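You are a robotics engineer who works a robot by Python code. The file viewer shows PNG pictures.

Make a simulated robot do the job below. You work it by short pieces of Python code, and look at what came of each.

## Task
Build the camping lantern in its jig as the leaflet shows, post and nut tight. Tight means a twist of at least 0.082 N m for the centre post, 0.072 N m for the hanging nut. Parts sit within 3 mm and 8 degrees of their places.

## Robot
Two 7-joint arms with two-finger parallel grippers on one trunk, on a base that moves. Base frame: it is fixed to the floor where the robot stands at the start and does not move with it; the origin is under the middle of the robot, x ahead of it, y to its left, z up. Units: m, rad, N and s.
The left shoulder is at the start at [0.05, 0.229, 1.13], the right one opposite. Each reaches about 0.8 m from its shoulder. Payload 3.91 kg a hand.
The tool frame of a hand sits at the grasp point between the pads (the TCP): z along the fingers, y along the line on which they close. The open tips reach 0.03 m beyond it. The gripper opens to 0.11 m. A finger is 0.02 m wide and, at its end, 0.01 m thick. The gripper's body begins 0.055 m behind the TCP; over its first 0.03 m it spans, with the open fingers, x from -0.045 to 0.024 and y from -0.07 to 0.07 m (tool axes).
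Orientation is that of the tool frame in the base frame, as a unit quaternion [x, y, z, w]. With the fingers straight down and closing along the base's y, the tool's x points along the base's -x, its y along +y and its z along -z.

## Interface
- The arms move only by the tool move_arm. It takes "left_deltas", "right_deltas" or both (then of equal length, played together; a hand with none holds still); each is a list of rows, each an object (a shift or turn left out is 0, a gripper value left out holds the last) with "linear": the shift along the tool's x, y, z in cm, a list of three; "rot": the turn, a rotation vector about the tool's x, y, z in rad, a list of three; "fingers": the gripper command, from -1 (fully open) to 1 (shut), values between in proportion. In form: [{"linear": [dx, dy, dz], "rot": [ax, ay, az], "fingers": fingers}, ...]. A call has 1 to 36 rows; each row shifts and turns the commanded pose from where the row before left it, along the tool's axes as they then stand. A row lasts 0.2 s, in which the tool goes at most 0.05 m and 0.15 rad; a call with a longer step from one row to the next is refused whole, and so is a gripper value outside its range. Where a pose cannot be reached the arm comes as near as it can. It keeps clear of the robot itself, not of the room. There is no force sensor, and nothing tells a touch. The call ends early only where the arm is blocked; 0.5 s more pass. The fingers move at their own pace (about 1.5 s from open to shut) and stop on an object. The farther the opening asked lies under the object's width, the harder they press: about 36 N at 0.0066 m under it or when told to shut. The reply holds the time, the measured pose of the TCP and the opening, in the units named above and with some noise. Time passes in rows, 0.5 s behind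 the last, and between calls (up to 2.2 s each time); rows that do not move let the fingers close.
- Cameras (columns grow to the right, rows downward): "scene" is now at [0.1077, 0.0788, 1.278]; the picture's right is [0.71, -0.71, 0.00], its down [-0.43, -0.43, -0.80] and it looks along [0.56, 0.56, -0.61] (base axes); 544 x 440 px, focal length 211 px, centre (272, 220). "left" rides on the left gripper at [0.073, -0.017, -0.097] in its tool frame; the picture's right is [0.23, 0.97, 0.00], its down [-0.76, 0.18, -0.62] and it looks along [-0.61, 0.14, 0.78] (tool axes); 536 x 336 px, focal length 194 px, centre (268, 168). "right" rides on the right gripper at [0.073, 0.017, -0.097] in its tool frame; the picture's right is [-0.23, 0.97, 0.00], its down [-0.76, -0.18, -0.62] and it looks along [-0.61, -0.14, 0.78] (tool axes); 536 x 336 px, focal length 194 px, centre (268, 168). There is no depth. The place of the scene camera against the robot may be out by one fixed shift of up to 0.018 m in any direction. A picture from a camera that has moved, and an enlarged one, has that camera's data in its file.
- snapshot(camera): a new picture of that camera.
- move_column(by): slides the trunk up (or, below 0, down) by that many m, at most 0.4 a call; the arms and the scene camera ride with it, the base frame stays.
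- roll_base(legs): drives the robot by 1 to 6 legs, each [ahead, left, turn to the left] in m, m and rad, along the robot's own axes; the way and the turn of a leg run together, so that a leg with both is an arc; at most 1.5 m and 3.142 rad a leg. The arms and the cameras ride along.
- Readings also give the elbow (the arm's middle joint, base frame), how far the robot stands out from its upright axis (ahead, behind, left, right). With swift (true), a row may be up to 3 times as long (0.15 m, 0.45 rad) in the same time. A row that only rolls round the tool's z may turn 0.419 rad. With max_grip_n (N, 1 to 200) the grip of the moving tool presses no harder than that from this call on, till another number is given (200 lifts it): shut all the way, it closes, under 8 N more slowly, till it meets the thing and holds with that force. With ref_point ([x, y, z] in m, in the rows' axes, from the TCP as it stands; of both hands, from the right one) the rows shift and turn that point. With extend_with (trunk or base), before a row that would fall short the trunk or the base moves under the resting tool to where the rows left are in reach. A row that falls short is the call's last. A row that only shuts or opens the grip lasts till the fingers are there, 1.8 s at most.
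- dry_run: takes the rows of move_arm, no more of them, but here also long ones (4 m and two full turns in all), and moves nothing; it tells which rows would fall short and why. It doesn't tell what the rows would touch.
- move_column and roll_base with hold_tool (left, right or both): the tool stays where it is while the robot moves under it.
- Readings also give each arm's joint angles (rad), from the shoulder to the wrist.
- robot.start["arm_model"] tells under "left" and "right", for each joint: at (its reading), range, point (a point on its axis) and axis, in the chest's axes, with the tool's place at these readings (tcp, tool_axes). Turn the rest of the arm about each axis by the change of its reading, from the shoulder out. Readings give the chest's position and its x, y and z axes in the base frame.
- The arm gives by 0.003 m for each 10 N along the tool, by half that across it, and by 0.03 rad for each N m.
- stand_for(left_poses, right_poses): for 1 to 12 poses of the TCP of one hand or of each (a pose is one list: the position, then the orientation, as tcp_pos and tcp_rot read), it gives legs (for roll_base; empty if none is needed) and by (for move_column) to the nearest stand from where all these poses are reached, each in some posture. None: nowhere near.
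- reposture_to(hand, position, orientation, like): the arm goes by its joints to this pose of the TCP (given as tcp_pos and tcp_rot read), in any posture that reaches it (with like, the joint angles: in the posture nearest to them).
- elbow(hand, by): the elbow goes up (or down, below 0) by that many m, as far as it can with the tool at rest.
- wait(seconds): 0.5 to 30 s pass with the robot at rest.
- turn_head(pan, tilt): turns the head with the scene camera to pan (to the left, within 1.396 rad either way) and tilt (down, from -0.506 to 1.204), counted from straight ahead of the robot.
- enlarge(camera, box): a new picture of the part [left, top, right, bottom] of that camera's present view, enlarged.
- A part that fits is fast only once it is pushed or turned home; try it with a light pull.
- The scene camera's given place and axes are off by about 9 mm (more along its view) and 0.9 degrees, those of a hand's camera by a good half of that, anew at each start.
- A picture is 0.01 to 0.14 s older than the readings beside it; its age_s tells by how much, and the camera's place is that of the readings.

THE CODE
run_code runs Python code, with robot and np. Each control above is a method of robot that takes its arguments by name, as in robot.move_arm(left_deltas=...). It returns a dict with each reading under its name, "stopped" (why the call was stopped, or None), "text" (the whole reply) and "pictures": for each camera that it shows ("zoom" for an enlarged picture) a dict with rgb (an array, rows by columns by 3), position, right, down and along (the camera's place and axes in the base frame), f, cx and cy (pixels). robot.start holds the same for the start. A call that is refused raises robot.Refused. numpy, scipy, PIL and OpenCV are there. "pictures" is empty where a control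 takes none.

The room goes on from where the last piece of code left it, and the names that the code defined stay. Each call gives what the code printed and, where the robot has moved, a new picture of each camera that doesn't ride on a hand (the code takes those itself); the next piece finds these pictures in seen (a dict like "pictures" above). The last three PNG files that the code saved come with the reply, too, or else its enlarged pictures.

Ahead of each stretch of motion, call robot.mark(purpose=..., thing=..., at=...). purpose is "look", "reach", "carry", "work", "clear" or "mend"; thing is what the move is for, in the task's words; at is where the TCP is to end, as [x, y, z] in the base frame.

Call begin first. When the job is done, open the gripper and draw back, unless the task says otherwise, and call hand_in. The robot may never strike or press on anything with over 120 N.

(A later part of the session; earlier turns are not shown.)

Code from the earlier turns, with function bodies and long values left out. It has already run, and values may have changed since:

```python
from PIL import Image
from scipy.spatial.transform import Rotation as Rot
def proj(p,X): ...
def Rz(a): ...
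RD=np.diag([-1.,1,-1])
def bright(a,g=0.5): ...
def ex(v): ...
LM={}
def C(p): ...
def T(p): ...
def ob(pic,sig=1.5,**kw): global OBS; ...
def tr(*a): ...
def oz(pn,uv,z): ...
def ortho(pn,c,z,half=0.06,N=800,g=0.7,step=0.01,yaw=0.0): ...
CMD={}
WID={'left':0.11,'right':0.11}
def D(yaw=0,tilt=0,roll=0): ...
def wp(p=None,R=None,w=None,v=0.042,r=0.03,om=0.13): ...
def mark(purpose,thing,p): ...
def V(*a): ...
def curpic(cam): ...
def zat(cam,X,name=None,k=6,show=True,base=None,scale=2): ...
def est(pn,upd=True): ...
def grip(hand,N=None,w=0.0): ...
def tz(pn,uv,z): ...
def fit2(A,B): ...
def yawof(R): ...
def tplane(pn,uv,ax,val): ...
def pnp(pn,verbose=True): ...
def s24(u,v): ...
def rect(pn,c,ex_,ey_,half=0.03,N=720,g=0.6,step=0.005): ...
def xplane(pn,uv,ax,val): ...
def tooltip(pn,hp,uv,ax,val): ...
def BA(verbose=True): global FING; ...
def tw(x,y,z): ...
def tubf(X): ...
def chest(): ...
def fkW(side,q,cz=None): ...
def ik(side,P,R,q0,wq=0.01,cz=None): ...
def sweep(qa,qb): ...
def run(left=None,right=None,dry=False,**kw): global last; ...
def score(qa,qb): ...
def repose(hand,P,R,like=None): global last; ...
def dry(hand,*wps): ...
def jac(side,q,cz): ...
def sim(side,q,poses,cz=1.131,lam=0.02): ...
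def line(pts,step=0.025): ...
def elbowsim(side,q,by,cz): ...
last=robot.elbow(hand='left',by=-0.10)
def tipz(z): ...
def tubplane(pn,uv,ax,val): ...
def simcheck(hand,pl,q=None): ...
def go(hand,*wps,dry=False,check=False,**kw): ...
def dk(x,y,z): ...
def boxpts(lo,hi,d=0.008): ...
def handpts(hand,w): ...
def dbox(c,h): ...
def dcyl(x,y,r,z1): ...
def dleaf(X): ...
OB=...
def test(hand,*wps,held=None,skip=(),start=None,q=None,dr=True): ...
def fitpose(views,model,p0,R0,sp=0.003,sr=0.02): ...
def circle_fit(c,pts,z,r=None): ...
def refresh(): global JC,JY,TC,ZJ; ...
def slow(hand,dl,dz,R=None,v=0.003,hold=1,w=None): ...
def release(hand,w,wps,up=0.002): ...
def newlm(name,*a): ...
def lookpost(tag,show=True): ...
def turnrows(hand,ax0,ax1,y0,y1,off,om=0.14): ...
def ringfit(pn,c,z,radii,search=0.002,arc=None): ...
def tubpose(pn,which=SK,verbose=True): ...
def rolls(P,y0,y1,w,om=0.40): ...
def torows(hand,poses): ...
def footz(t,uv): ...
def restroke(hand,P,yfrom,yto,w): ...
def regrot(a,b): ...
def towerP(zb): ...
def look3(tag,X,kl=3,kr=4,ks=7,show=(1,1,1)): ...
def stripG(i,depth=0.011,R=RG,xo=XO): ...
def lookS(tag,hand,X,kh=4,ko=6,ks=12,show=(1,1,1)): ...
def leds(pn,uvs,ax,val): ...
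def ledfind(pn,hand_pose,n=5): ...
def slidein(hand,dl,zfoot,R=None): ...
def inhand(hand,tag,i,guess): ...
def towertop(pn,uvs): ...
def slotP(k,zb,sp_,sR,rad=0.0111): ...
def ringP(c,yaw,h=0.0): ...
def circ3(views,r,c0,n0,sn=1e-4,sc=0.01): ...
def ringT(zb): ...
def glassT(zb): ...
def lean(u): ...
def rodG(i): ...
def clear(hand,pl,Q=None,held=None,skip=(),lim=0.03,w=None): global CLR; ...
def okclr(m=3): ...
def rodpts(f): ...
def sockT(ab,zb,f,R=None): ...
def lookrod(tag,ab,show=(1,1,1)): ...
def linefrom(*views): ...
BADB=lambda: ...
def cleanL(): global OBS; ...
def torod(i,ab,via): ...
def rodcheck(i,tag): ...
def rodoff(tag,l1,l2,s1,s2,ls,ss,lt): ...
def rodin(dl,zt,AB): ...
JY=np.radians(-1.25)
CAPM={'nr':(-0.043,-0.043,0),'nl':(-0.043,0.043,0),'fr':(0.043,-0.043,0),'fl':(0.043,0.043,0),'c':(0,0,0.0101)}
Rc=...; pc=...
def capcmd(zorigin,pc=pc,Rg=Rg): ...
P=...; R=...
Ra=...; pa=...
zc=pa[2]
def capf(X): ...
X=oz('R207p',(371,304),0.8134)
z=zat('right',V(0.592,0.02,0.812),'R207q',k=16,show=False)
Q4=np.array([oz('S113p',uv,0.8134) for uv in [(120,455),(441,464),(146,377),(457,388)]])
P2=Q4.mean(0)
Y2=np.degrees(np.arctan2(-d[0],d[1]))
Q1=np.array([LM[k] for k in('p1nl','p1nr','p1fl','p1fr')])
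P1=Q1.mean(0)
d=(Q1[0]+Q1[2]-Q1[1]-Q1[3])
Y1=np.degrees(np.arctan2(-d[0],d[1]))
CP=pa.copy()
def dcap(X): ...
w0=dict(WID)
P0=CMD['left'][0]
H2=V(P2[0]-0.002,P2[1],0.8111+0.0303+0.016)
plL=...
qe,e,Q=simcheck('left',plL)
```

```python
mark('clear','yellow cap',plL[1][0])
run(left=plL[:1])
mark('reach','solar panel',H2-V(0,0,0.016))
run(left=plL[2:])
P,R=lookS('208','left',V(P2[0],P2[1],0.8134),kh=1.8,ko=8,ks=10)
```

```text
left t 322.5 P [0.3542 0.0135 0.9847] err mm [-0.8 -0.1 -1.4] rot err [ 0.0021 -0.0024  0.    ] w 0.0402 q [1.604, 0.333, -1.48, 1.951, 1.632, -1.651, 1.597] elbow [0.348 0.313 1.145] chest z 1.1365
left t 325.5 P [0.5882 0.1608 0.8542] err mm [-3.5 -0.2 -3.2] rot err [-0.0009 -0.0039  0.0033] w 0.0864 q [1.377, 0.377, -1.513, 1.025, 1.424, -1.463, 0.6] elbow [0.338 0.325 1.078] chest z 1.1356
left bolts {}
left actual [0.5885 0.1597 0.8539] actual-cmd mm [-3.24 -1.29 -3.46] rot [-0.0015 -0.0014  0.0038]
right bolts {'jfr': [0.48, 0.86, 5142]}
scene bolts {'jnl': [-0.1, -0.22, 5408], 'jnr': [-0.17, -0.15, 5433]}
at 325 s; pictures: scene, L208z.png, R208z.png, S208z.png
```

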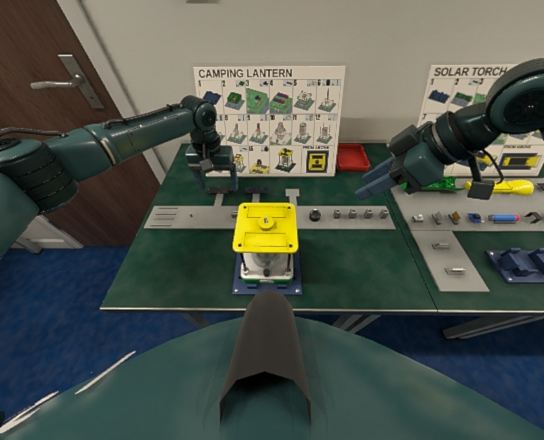

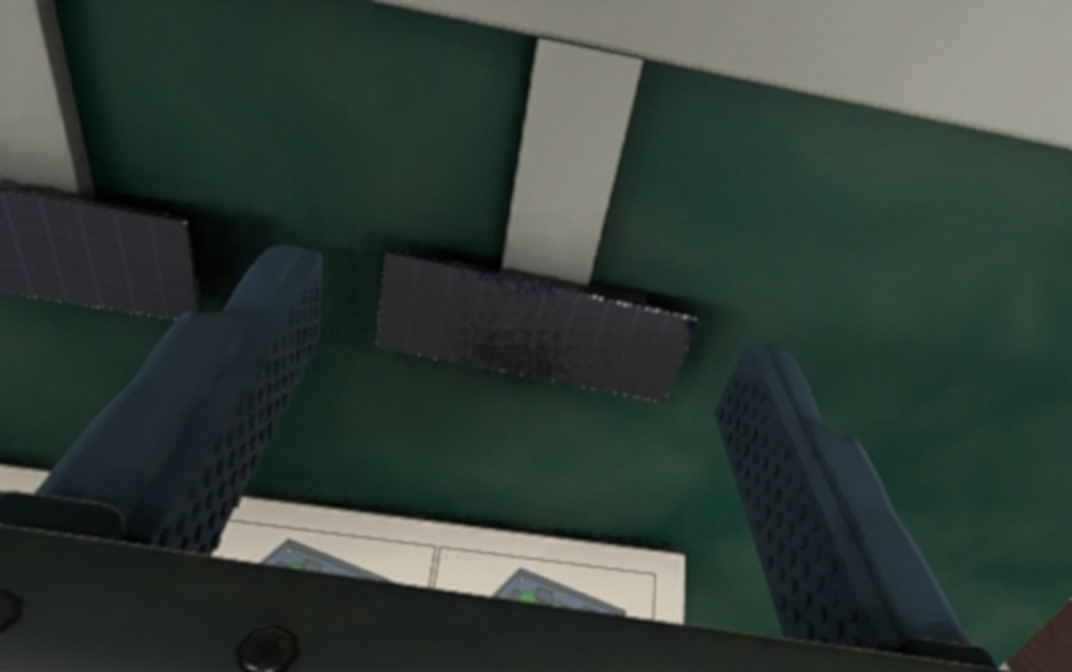

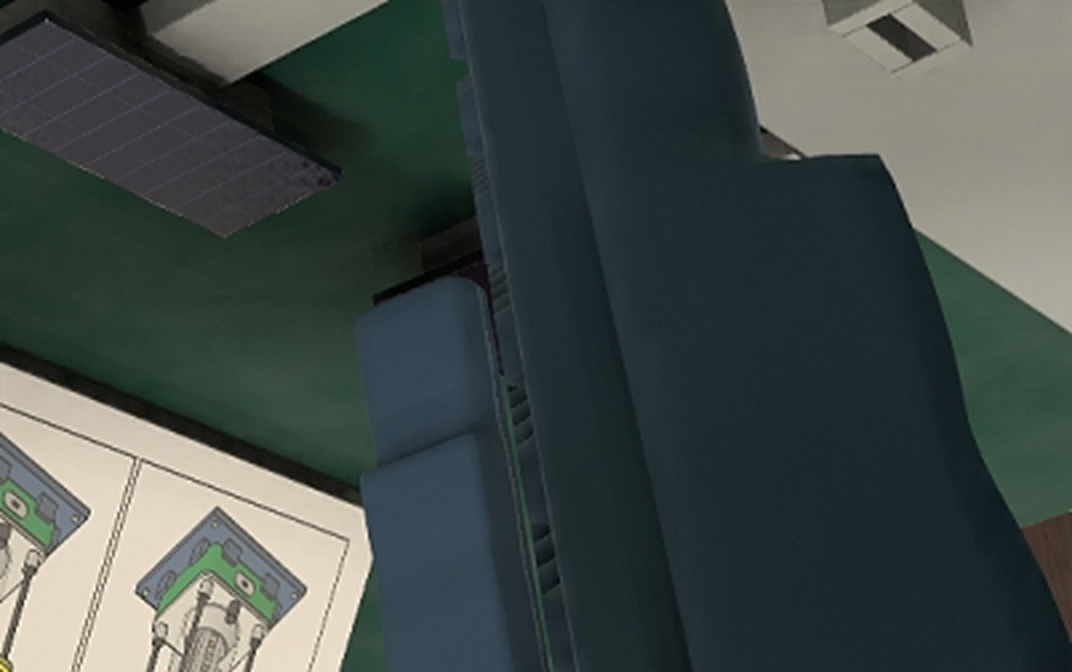

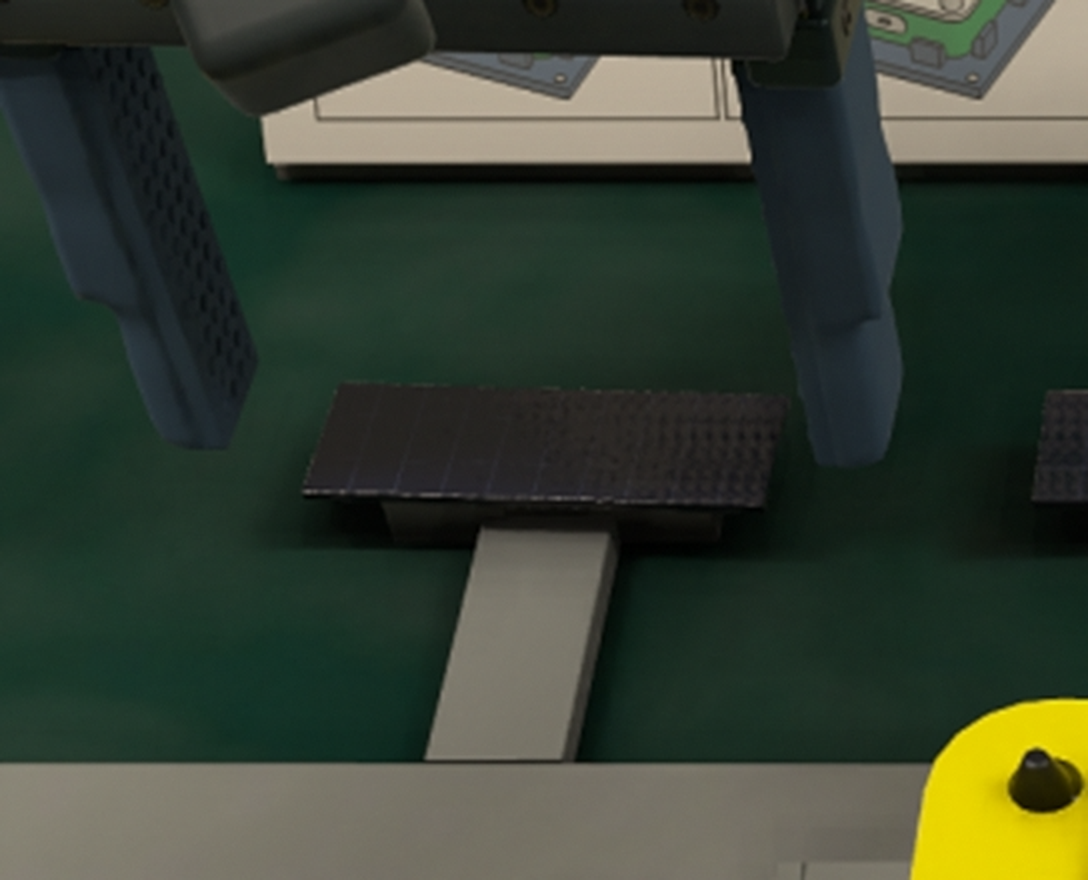

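```python
ob('L208z',2.5,p1nl=(188,221),p1fl=(200,319)); pnp('L208z'); P,R=est('L208z')
Lp={'nr':(384,253),'nl':(698,319),'fr':(377,346),'fl':(665,402)}; Sp={'nl':(304,492),'nr':(762,505),'fl':(341,382),'fr':(787,395)}
Xs={}
for k in Lp:
    Xs[k],e=tr('L208z',Lp[k],'S208z',Sp[k]); print(k,Xs[k].round(4),e,oz('L208z',Lp[k],0.8134).round(4),oz('S208z',Sp[k],0.8134).round(4))
PANM={'nr':(-0.01185,-0.0349,0),'nl':(-0.01185,0.0349,0),'fr':(0.01185,-0.0349,0),'fl':(0.01185,0.0349,0)}
pp,Rp=fitpose([(T('L208z'),Lp)],PANM,R.T@(P2-P),R.T@Rz(np.radians(Y2)),sp=0.003,sr=0.003);print('in tool',pp*1000,Rot.from_matrix(RD@Rp).as_rotvec())
w=last['left_width']+0.001
for nm,pt,uv in [('L near',(0.0097,w/2,0.0303),(230,448)),('L far',(-0.0097,w/2,0.0303),(257,362)),('R near',(0.0097,-w/2,0.0303),(815,463))]:
    X=P+R@V(*pt); print(nm,X.round(4),(proj(C('S208z'),X)*2).round(1),uv)
for nm,pt,uv in [('L near',(0.0097,w/2,0.0303),(750,345)),('L far',(-0.0097,w/2,0.0303),(716,412)),('R near',(0.0097,-w/2,0.0303),(321,255)),('R far',(-0.0097,-w/2,0.0303),(320,328))]:
    print(nm,(proj(T('L208z'),V(*pt))*2).round(1),uv)
```

```text
pnp ('left', 325.5) 2 pts [ 0.0011  0.0005  0.0005 -0.     -0.0001  0.0002] max res 0.9
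left actual [0.5895 0.1602 0.8544] actual-cmd mm [-2.18 -0.79 -3.  ] rot [-0.0015 -0.0015  0.004 ]
nr [0.5806 0.1269 0.8135] 0.32 [0.5809 0.1266 0.8134] [0.5804 0.1271 0.8134]
nl [0.585  0.1969 0.8122] 0.0 [0.5844 0.1965 0.8134] [0.5837 0.1964 0.8134]
fr [0.6039 0.126  0.8138] 0.16 [0.6044 0.1258 0.8134] [0.6042 0.1261 0.8134]
fl [0.6087 0.1958 0.8125] 0.18 [0.6081 0.1957 0.8134] [0.6077 0.1953 0.8134]
fit max res 0.7 shift [-0.5   0.15 -0.36] rot [ 0.0002  0.0001 -0.001 ]
in tool [-4.5733  1.2032 40.6451] [ 0.0012  0.0017 -0.0031]
L near [0.582  0.2043 0.824 ] [231.3 448.7] (230, 448)
L far [0.6014 0.2033 0.8241] [263.3 358.9] (257, 362)
R near [0.5777 0.117  0.8241] [816.6 464.8] (815, 463)
L near [744.9 340.4] (750, 345)
L far [711.3 411.6] (716, 412)
R near [324.4 253.4] (321, 255)
R far [321.4 337.2] (320, 328)
at 325 s; pictures: none, as the robot has not moved
```

```python
slow('left',(1.8,0.8),-14.4,R=D(Y2-0.3),v=0.006,hold=0,w=0.080)
P,R=lookS('209','left',V(P2[0],P2[1],0.8134),kh=1.8,ko=8,ks=10,show=(1,0,1))
```

```text
left t 326.4 P [0.5927 0.1612 0.8417] err mm [-0.8 -0.6 -1.3] rot err [-0.0019  0.0005  0.0023] w 0.0798 q [1.358, 0.361, -1.515, 0.986, 1.415, -1.442, 0.572] elbow [0.341 0.322 1.073] chest z 1.1356
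left bolts {}
left actual [0.5925 0.1609 0.8412] actual-cmd mm [-1.05 -0.89 -1.77] rot [-0.002  -0.0011  0.    ]
right bolts {'jfr': [0.54, 0.84, 5201]}
scene bolts {'jnl': [-0.07, -0.17, 5422], 'jnr': [-0.14, -0.09, 5418]}
at 326 s; pictures: scene, L209z.png, S209z.png
```

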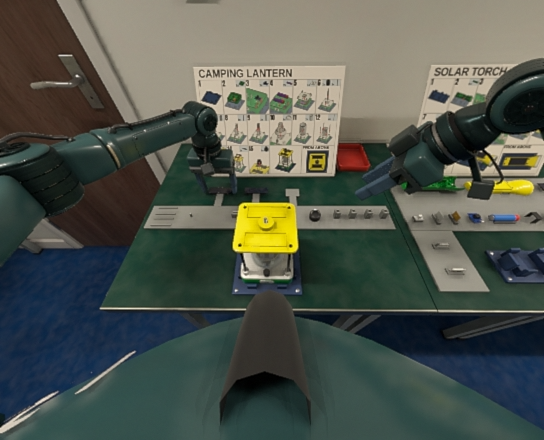

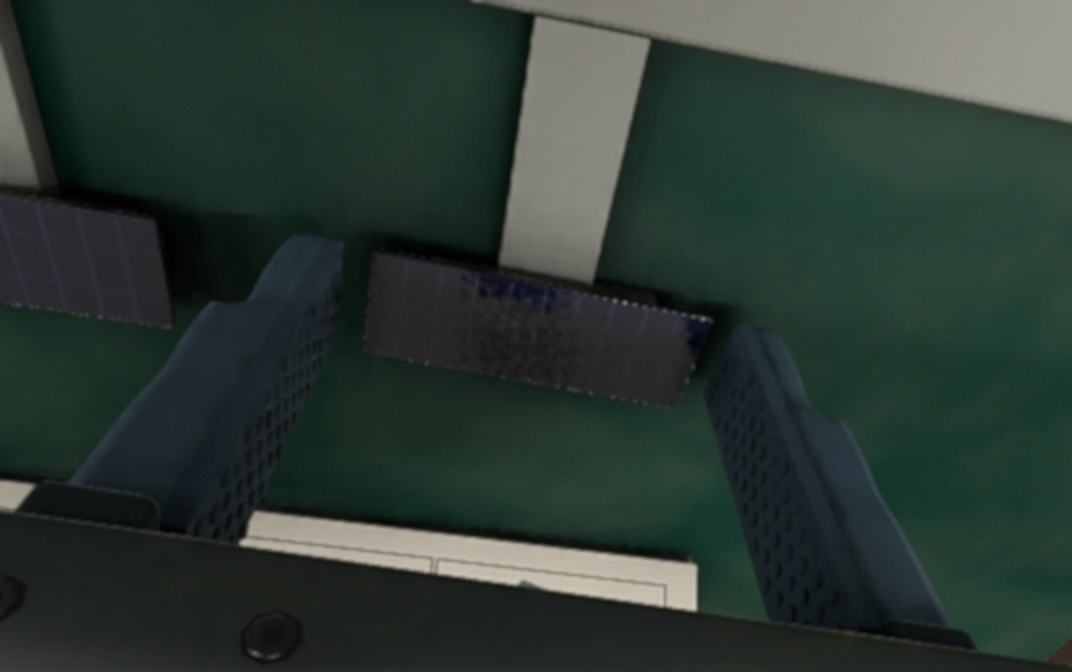

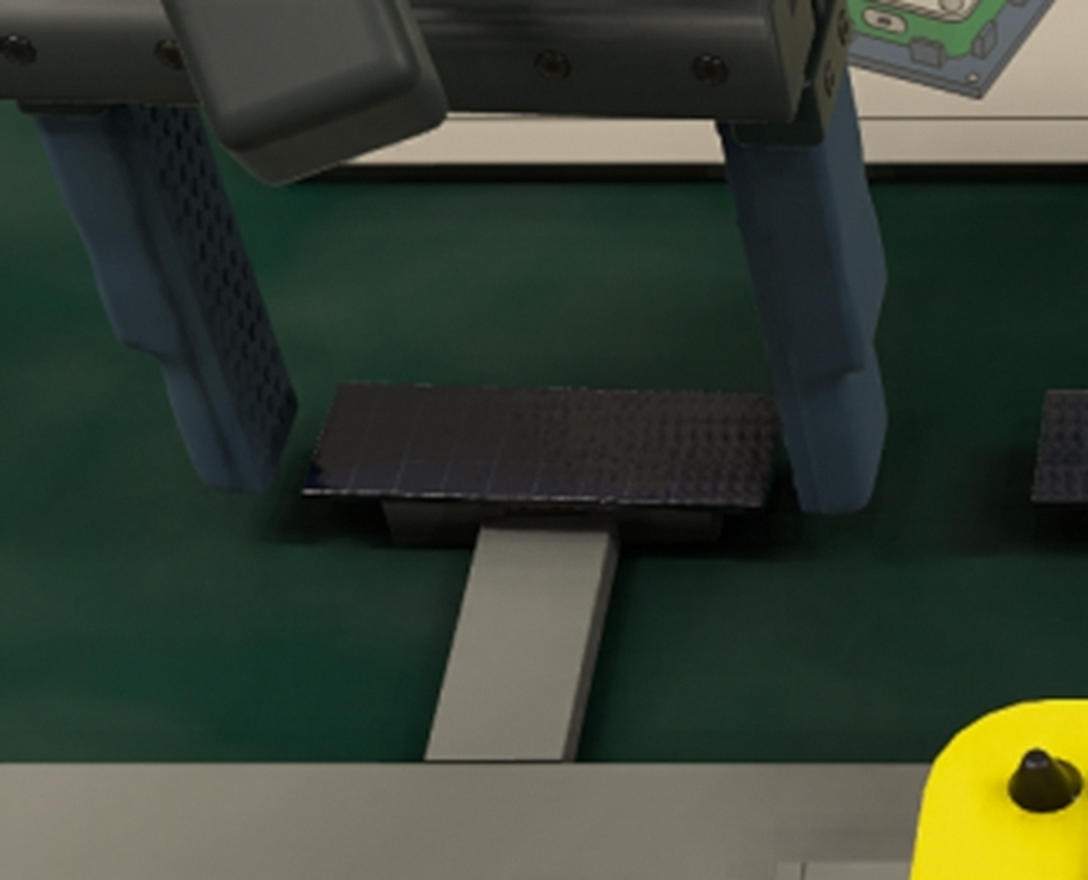

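```python
Lp={'nr':(372,250),'nl':(713,320),'fr':(365,350),'fl':(675,407)}
pp,Rp=fitpose([(T('L209z'),Lp)],PANM,R.T@(P2-P),R.T@Rz(np.radians(Y2)),sp=0.003,sr=0.003);print('in tool',pp*1000,Rot.from_matrix(RD@Rp).as_rotvec())
for k in Lp:
    X,e=tr('L209z',Lp[k],'S209z',Sp[k]); print(k,X.round(4),e)
for nm,a,b in [('L near',(735,326),(268,491)),('L far',(705,397),(298,404)),('R near',(343,243),(803,511))]:
    X,e=tr('L209z',a,'S209z',b); print(nm,X.round(4),e,(R.T@(X-P)*1000).round(2))
z=zat('scene',V(0.585,0.2,0.812),'S209a',k=30,show=False); a=np.array(Image.fromarray(bright(z['rgb'],0.55)).resize((700,566),Image.BICUBIC))
z=zat('scene',V(0.585,0.123,0.812),'S209b',k=30,show=False); b=np.array(Image.fromarray(bright(z['rgb'],0.55)).resize((700,566),Image.BICUBIC))
Image.fromarray(np.hstack([a,b])).save('a.png')
zat('right',V(0.595,0.123,0.812),'R209b',k=16)
```

```text
fit max res 0.4 shift [-0.21 -0.12  0.51] rot [-0.0002  0.0001  0.0004]
in tool [-1.4156  0.0925 28.3387] [0.0021 0.0013 0.0048]
nr [0.5795 0.1269 0.8142] 0.02
nl [0.584  0.1964 0.8131] 0.08
fr [0.6025 0.1258 0.8148] 0.08
fl [0.606  0.1944 0.815 ] 0.14
L near [0.5851 0.202  0.8122] 0.35 [ 9.78 40.68 28.94]
L far [0.6042 0.2013 0.8121] 0.18 [-9.31 41.11 29.05]
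R near [0.5798 0.121  0.8126] 0.03 [ 10.3  -40.51  28.73]
at 326 s; pictures: a.png, R209b.png
```

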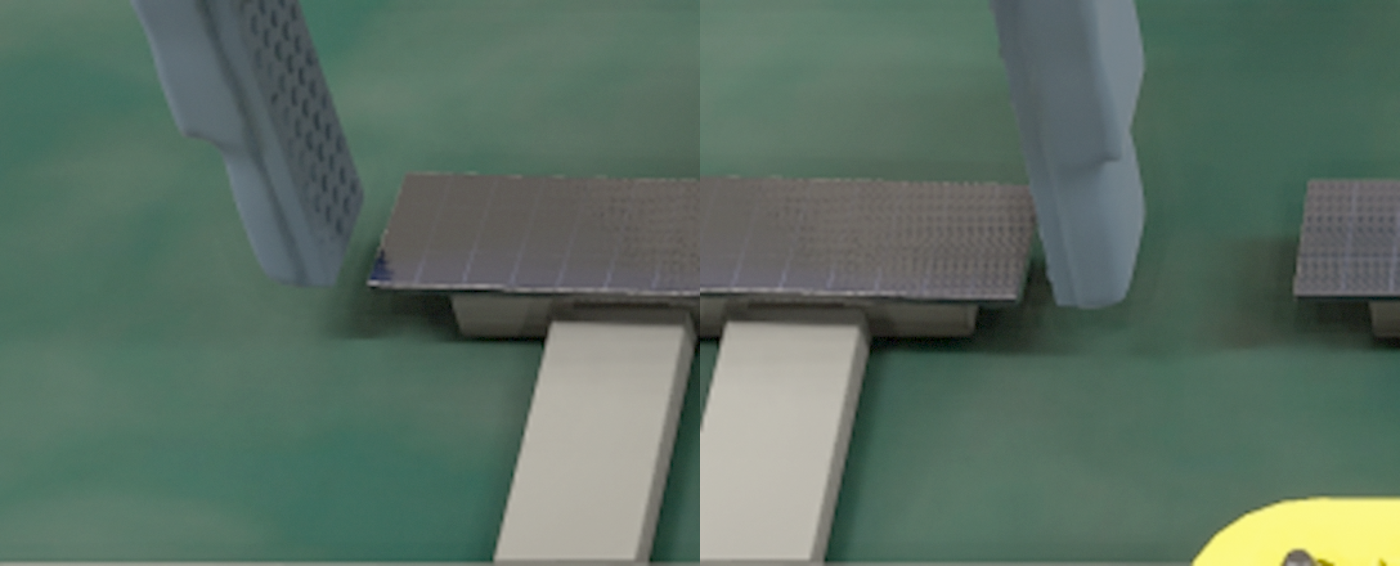

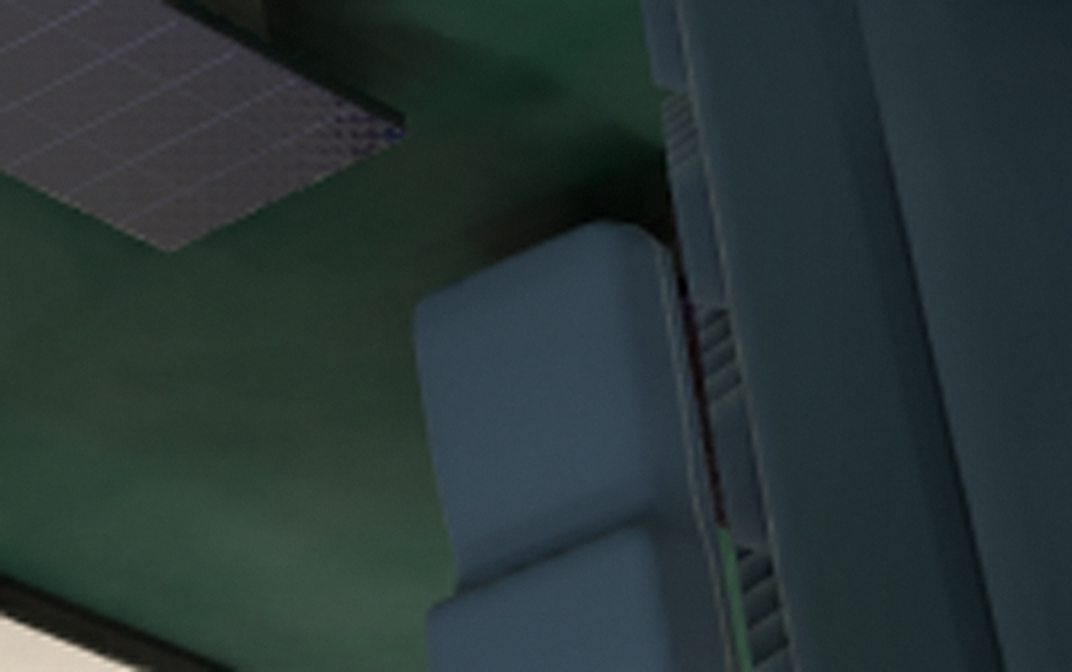

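```python
P0,R0=CMD['left']; Pn=P0+V(-0.0003,0,-0.0007)
run(left=[(Pn,R0,0.080),(Pn,R0,0.0)],max_grip_n=9)
P,R=lookS('210','left',V(P2[0],P2[1],0.8134),kh=1.8,ko=8,ks=10,show=(1,0,1))
```

```text
left t 327.6 P [0.5919 0.1623 0.8417] err mm [-1.3  0.5 -0.6] rot err [-0.0019  0.0005  0.0023] w 0.0694 q [1.356, 0.361, -1.515, 0.986, 1.414, -1.44, 0.571] elbow [0.339 0.32  1.074] chest z 1.1356
left bolts {}
left actual [0.592  0.1616 0.8411] actual-cmd mm [-1.2  -0.15 -1.18] rot [-0.0002 -0.0033  0.0009]
right bolts {'jfr': [0.49, 0.8, 5202]}
scene bolts {'jnl': [-0.11, -0.15, 5427], 'jnr': [-0.2, -0.05, 5433]}
at 328 s; pictures: scene, L210z.png, S210z.png
```

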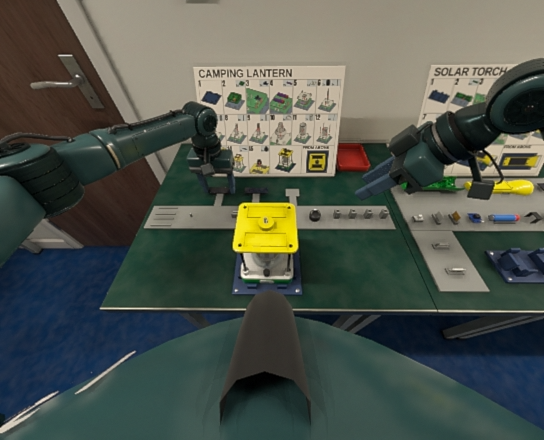

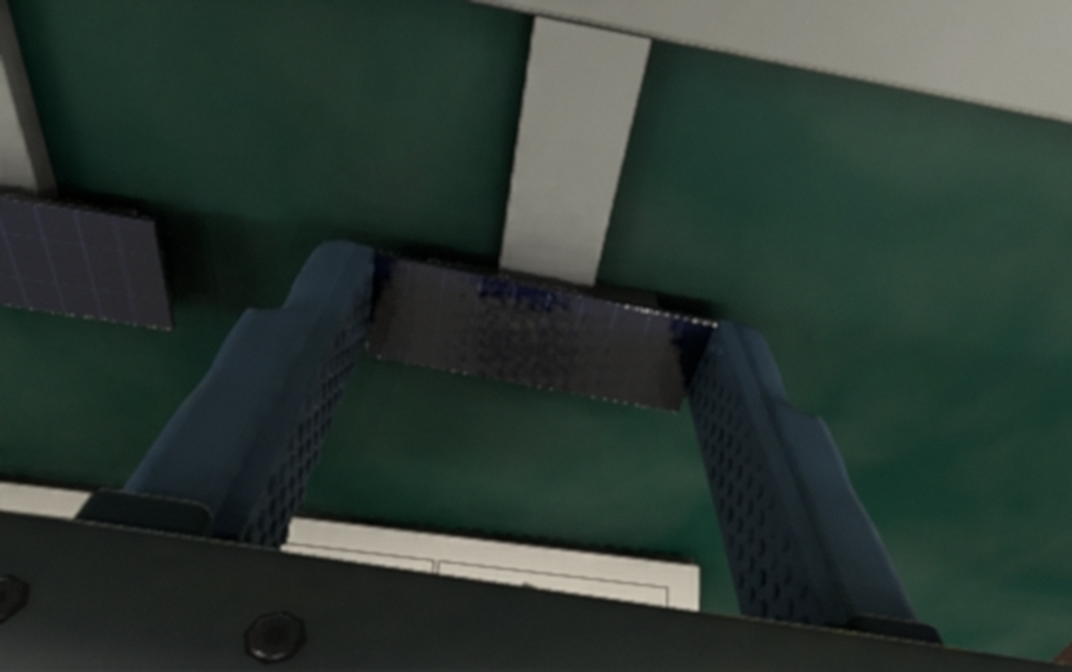

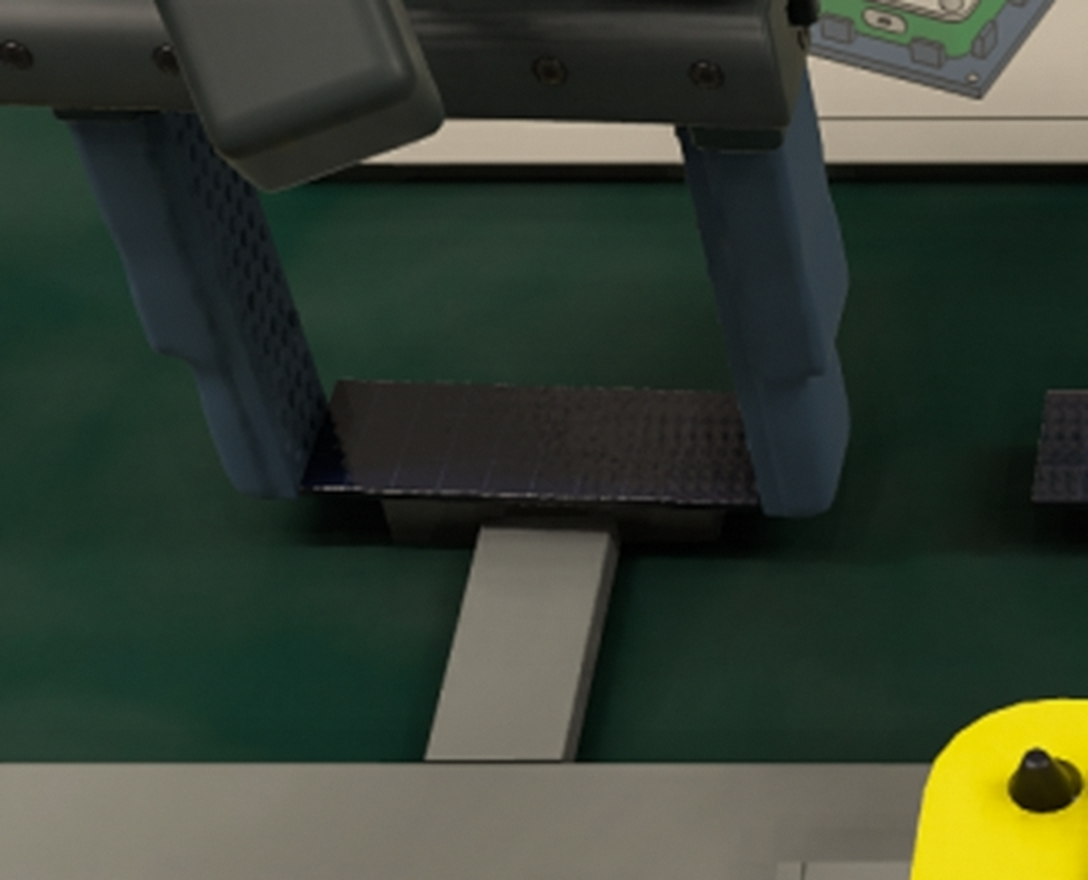

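```python
Lp={'nr':(375,253),'nl':(717,325),'fr':(368,354),'fl':(679,410)}
pp,Rp=fitpose([(T('L210z'),Lp)],PANM,V(-0.002,0,0.028),RD.T,sp=0.003,sr=0.003);print('in tool',pp*1000,Rot.from_matrix(RD@Rp).as_rotvec())
zat('scene',tw(0,0,0.144),'S210c',k=6); zat('right',tw(0,0,0.144),'R210c',k=3.6)
Image.fromarray(ortho('S210c',CP,CP[2],half=0.055,N=1100,g=0.9,step=0.005,yaw=JY)).save('b.png')
```

```text
fit max res 0.8 shift [ 0.21  0.2  -0.53] rot [ 0.0001  0.0002 -0.0001]
in tool [-1.7936  0.2045 27.4733] [-0.0001  0.0002  0.0001]
at 328 s; pictures: S210c.png, R210c.png, b.png
```

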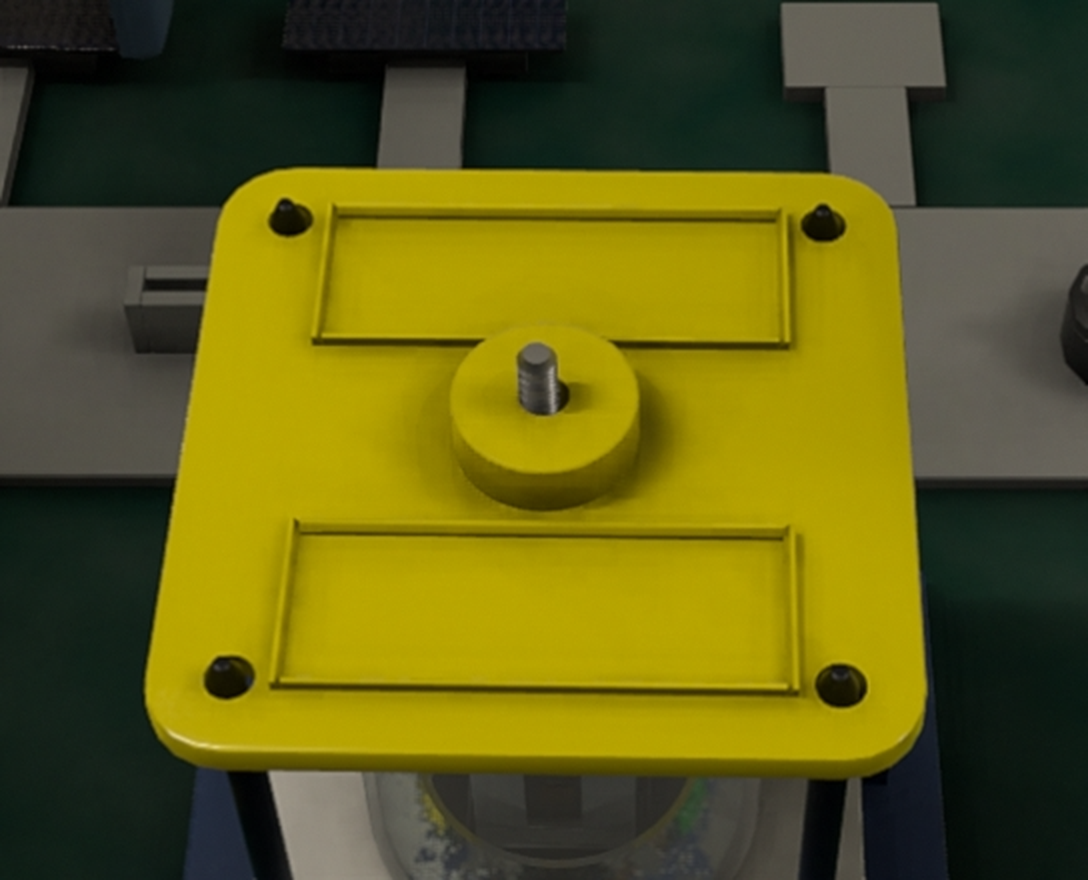

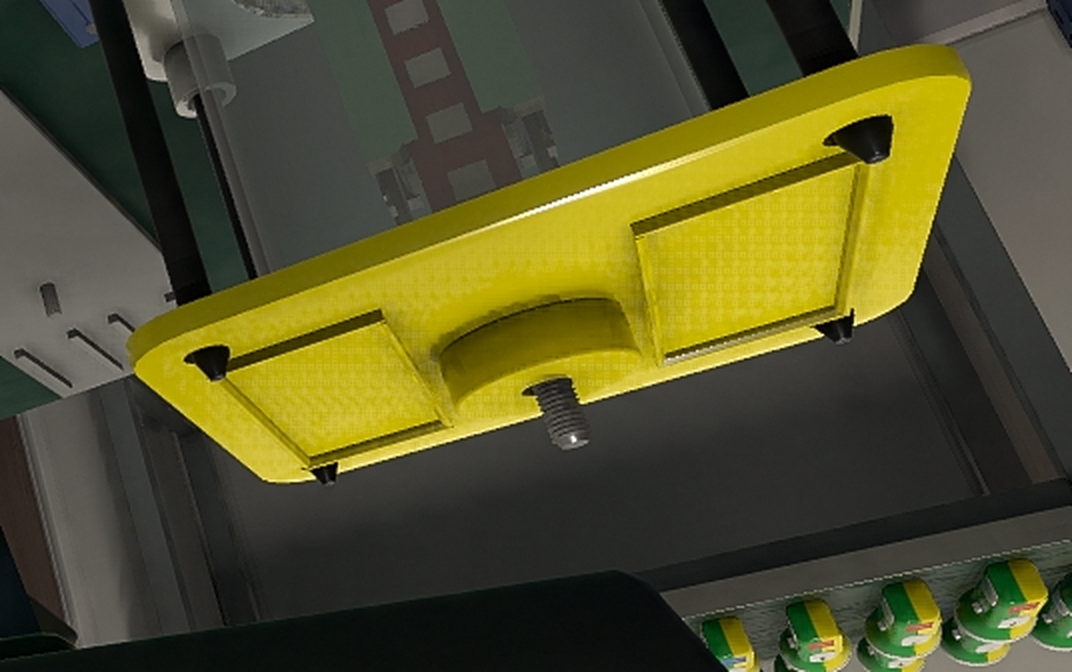

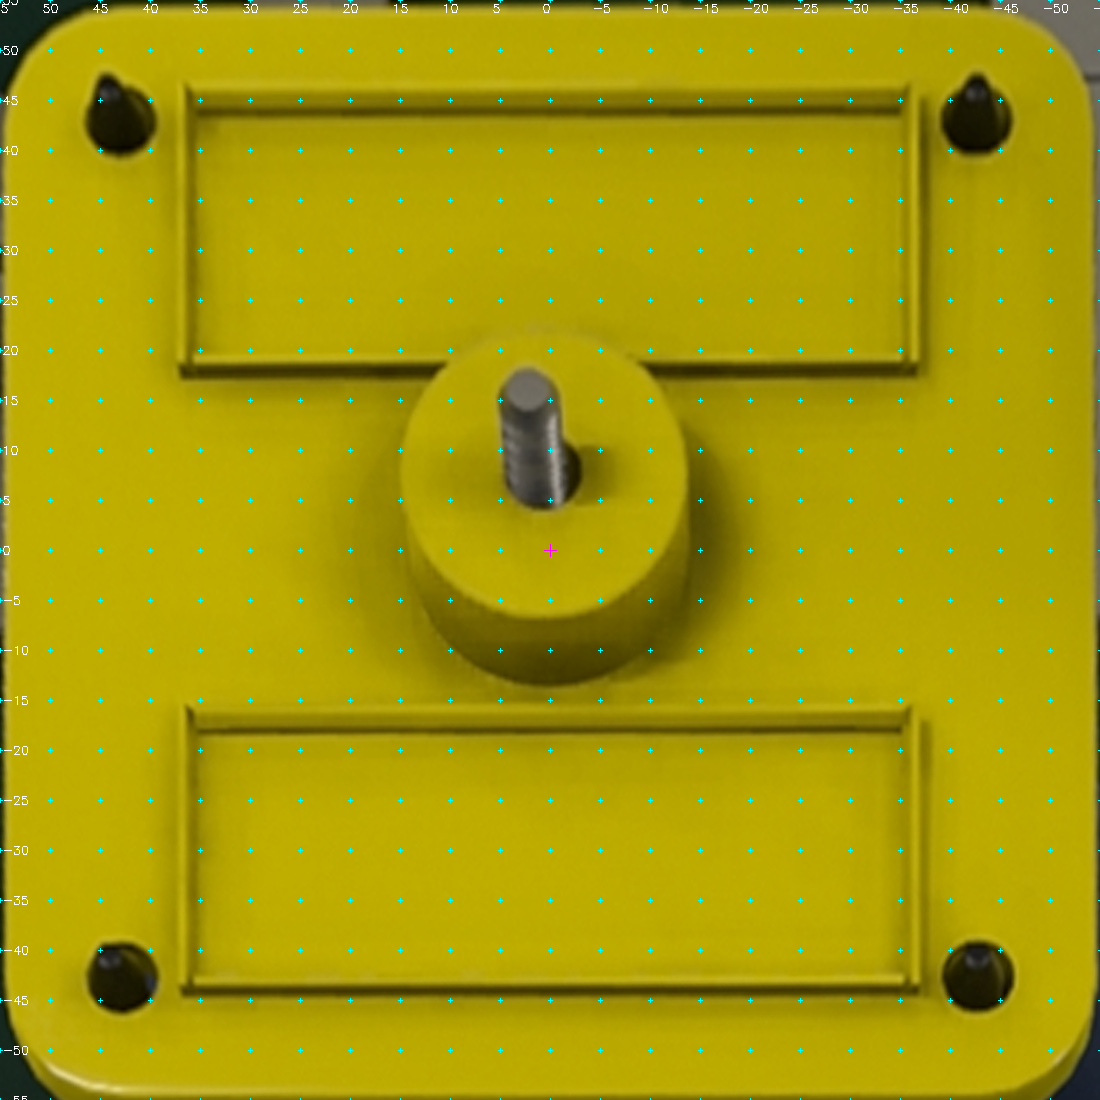

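```python
CP=CP+Rz(JY)@V(0.00025,0.0001,0)
def capw(x,y,z): return CP+Rz(JY)@V(x,y,z)/1000
def capf(X): return (Rz(JY).T@(X-CP)*1000).round(2)
heldp=pp+boxpts((-0.012,-0.035,-0.0016),(0.012,0.035,0),0.005)@Rp.T
OB.pop('pan2')
Rg=D(np.degrees(JY))
def pancmd(x,z): return capw(x,0,z)-Rg@pp
HP=pancmd(31,13.0); P0=CMD['left'][0]; print(HP)
WPS=[wp(P0+V(0,0,0.05),r=0.03,v=0.03),wp(V(0.49,0.08,1.005),Rg,r=0.06),wp(HP+V(0.006,0.003,0.018),r=0.015,v=0.03),wp(HP,v=0.012)]
test('left',*WPS,held=heldp,dr=False)
if okclr(4):
    mark('carry','solar panel',pancmd(31,4.5))
    go('left',*WPS)
    P,R=lookS('211','left',capw(31,0,5),kh=1.8,ko=5,ks=8)
```

```text
[0.3852 0.0122 0.9931]
sim left end [ 1.56  0.32 -1.41  1.84  1.6  -1.73  1.5 ] max q2 0.44 margins [1.38 0.72 1.06 0.68 1.23 0.25 1.5 ] err 0.0 elbow [0.35 0.31 1.14]
clearance mm: {'table/fing': 15.7, 'pan1/fing': 27.2, 'table/held': 16.6, 'capJ/fing': 10.5, 'capJ/held': 5.3, 'rodJ11/held': 9.1, 'rodJ11/fing': 6.3, 'rodJ1-1/fing': 6.3, 'rodJ1-1/held': 8.4, 'post/held': 16.7, 'glassJ/fing': 15.8, 'glassJ/held': 16.2}
left t 330.5 P [0.3835 0.0131 0.991 ] err mm [-1.7  1.  -2.1] rot err [ 0.0015 -0.0024  0.0043] w 0.0694 q [1.574, 0.321, -1.414, 1.847, 1.614, -1.724, 1.511] elbow [0.35  0.31  1.134] chest z 1.1303
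left bolts {'jnl': [0.99, -1.88, 5225]}
left actual [0.3826 0.0138 0.991 ] actual-cmd mm [-2.51  1.68 -2.08] rot [ 0.0011 -0.0015  0.0057]
right bolts {'jfr': [0.49, 0.83, 5156]}
scene bolts {'jnl': [-0.12, -0.21, 5517], 'jnr': [-0.2, -0.12, 5399]}
at 330 s; pictures: scene, L211z.png, R211z.png, S211z.png
```

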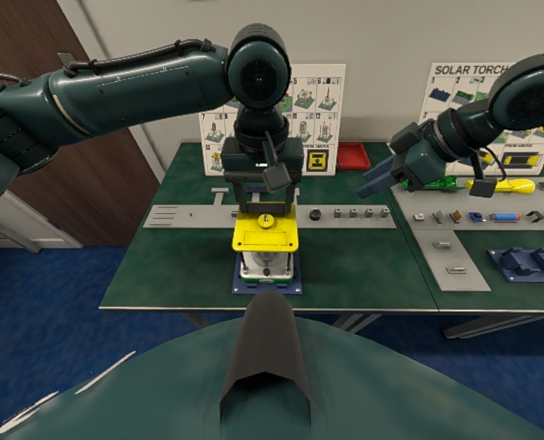

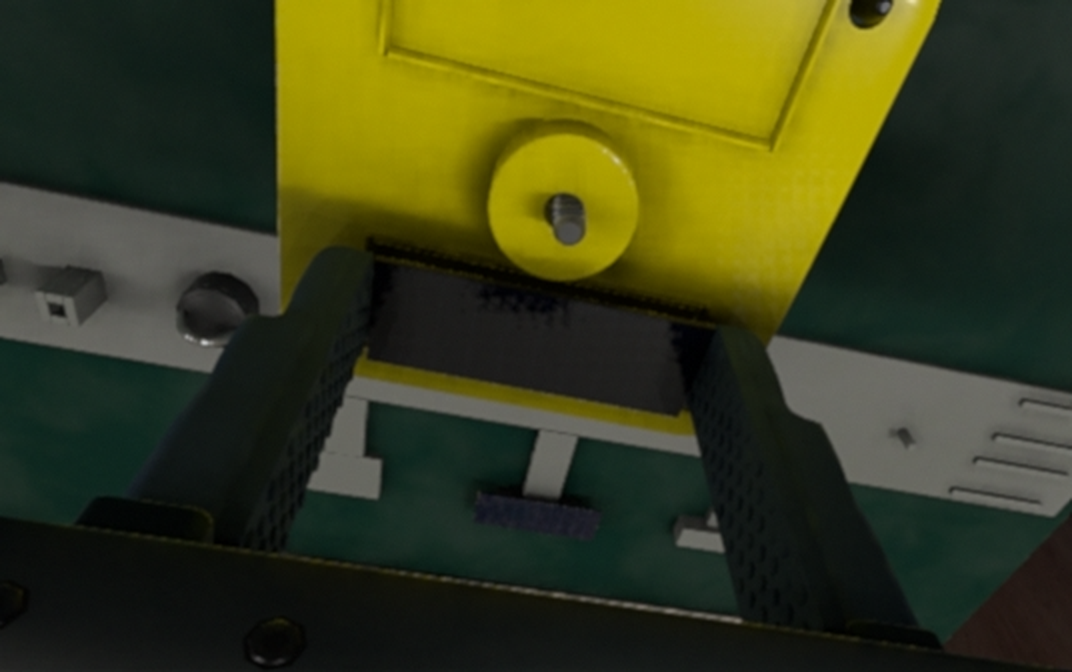

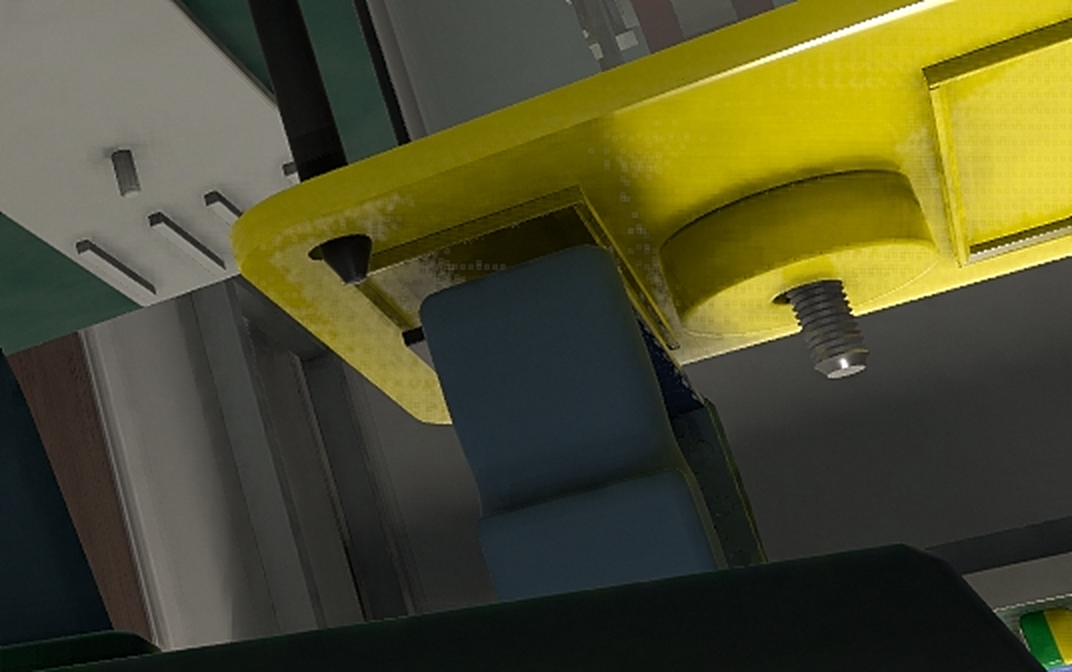

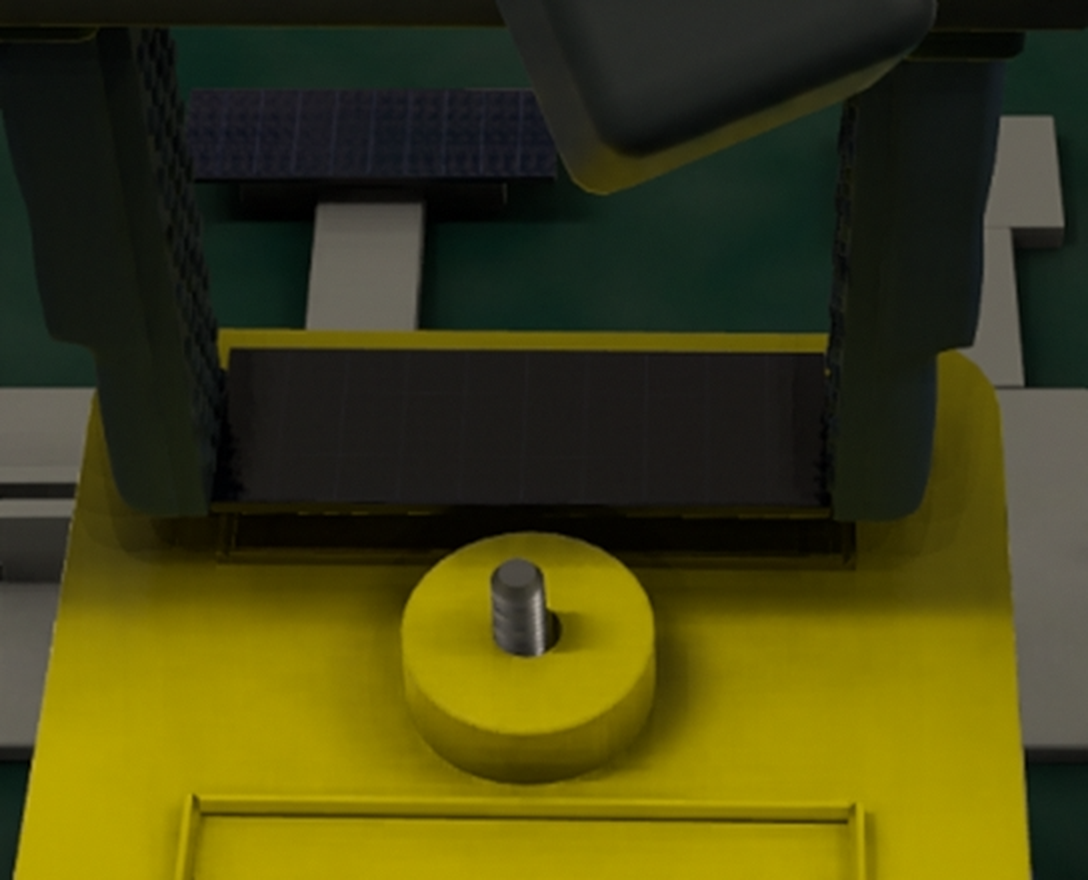

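```python
PANM={'nr':(-0.0119,-0.0349,0),'nl':(-0.0119,0.0349,0),'fr':(0.0119,-0.0349,0),'fl':(0.0119,0.0349,0),'frb':(0.0119,-0.0349,-0.0016)}
pa,Ra=fitpose([(C('S211z'),{'fl':(230,349),'fr':(826,354),'nl':(214,502),'nr':(832,508)}),(C('R211z'),{'fr':(406,345),'frb':(402,334),'nl':(704,405)})],PANM,P+R@pp,R@Rp,sp=0.003,sr=0.006)
print('S+R',capf(pa),Rot.from_matrix(Rz(JY).T@Ra).as_rotvec())
PT,e=tr('S211z',(518,575),'R211z',(845,370));print('post tip',PT,capf(PT),e)
LM['postT']=PT; LM['bossC']=capw(0,0,10.1); LM['fNfr']=capw(-17.2,-36.5,2.2); LM['fNfl']=capw(-17.2,36.5,2.2)
ob('L211z',2.5,postT=(569,232),bossC=(563,206),fNfr=(381,53),fNfl=(774,149)); pnp('L211z'); P,R=est('L211z')
print('L',capf(P+R@pp),Rot.from_matrix(Rz(JY).T@R@Rp).as_rotvec())
print('check',capf(oz('R211z',(579,186),CP[2])),capf(oz('R211z',(922,69),CP[2])), capf(oz('S211z',(218,564),CP[2])),capf(oz('S211z',(855,570),CP[2])))
```

```text
fit max res 1.0 shift [ 0.17 -0.39  0.17] rot [-0.0017  0.0005 -0.0023]
S+R [28.67  1.28 11.09] [-0.0007 -0.0008  0.0035]
post tip [0.3554 0.0135 0.9728] [-0.55  0.52 20.2 ] 0.1
pnp ('left', 330.5) 5 pts [-0.0005  0.0015  0.0011  0.0002  0.001   0.0001] max res 1.8
left actual [0.3829 0.0139 0.9917] actual-cmd mm [-2.2   1.79 -1.44] rot [ 0.0006 -0.0009  0.006 ]
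L [28.78  1.77 11.56] [ 0.0006 -0.0007  0.0061]
check [ 17.12 -37.64   0.  ] [-16.65 -37.92   0.  ] [16.83 36.65  0.  ] [ 17.06 -36.86   0.  ]
at 330 s; pictures: none, as the robot has not moved
```

```python
Rg2=ex(V(0,0,-0.004))@Rg
slow('left',(1.9,-1.25),-5.6,R=Rg2)
P,R=lookS('212','left',capw(31,0,5),kh=1.8,ko=5,ks=8,show=(0,1,1))
```

```text
left t 331.4 P [0.3863 0.0105 0.9867] err mm [-0.8 -0.4 -0.8] rot err [ 0.0015 -0.0024  0.002 ] w 0.0694 q [1.567, 0.312, -1.419, 1.831, 1.606, -1.717, 1.496] elbow [0.35  0.305 1.134] chest z 1.1303
left bolts {}
left actual [0.3853 0.0101 0.9871] actual-cmd mm [-1.76 -0.82 -0.44] rot [-0.0006 -0.0019  0.0022]
right bolts {'jfr': [0.52, 0.81, 5195]}
scene bolts {'jnl': [-0.01, -0.07, 5523], 'jnr': [-0.07, -0.03, 5450]}
at 331 s; pictures: scene, R212z.png, S212z.png
```

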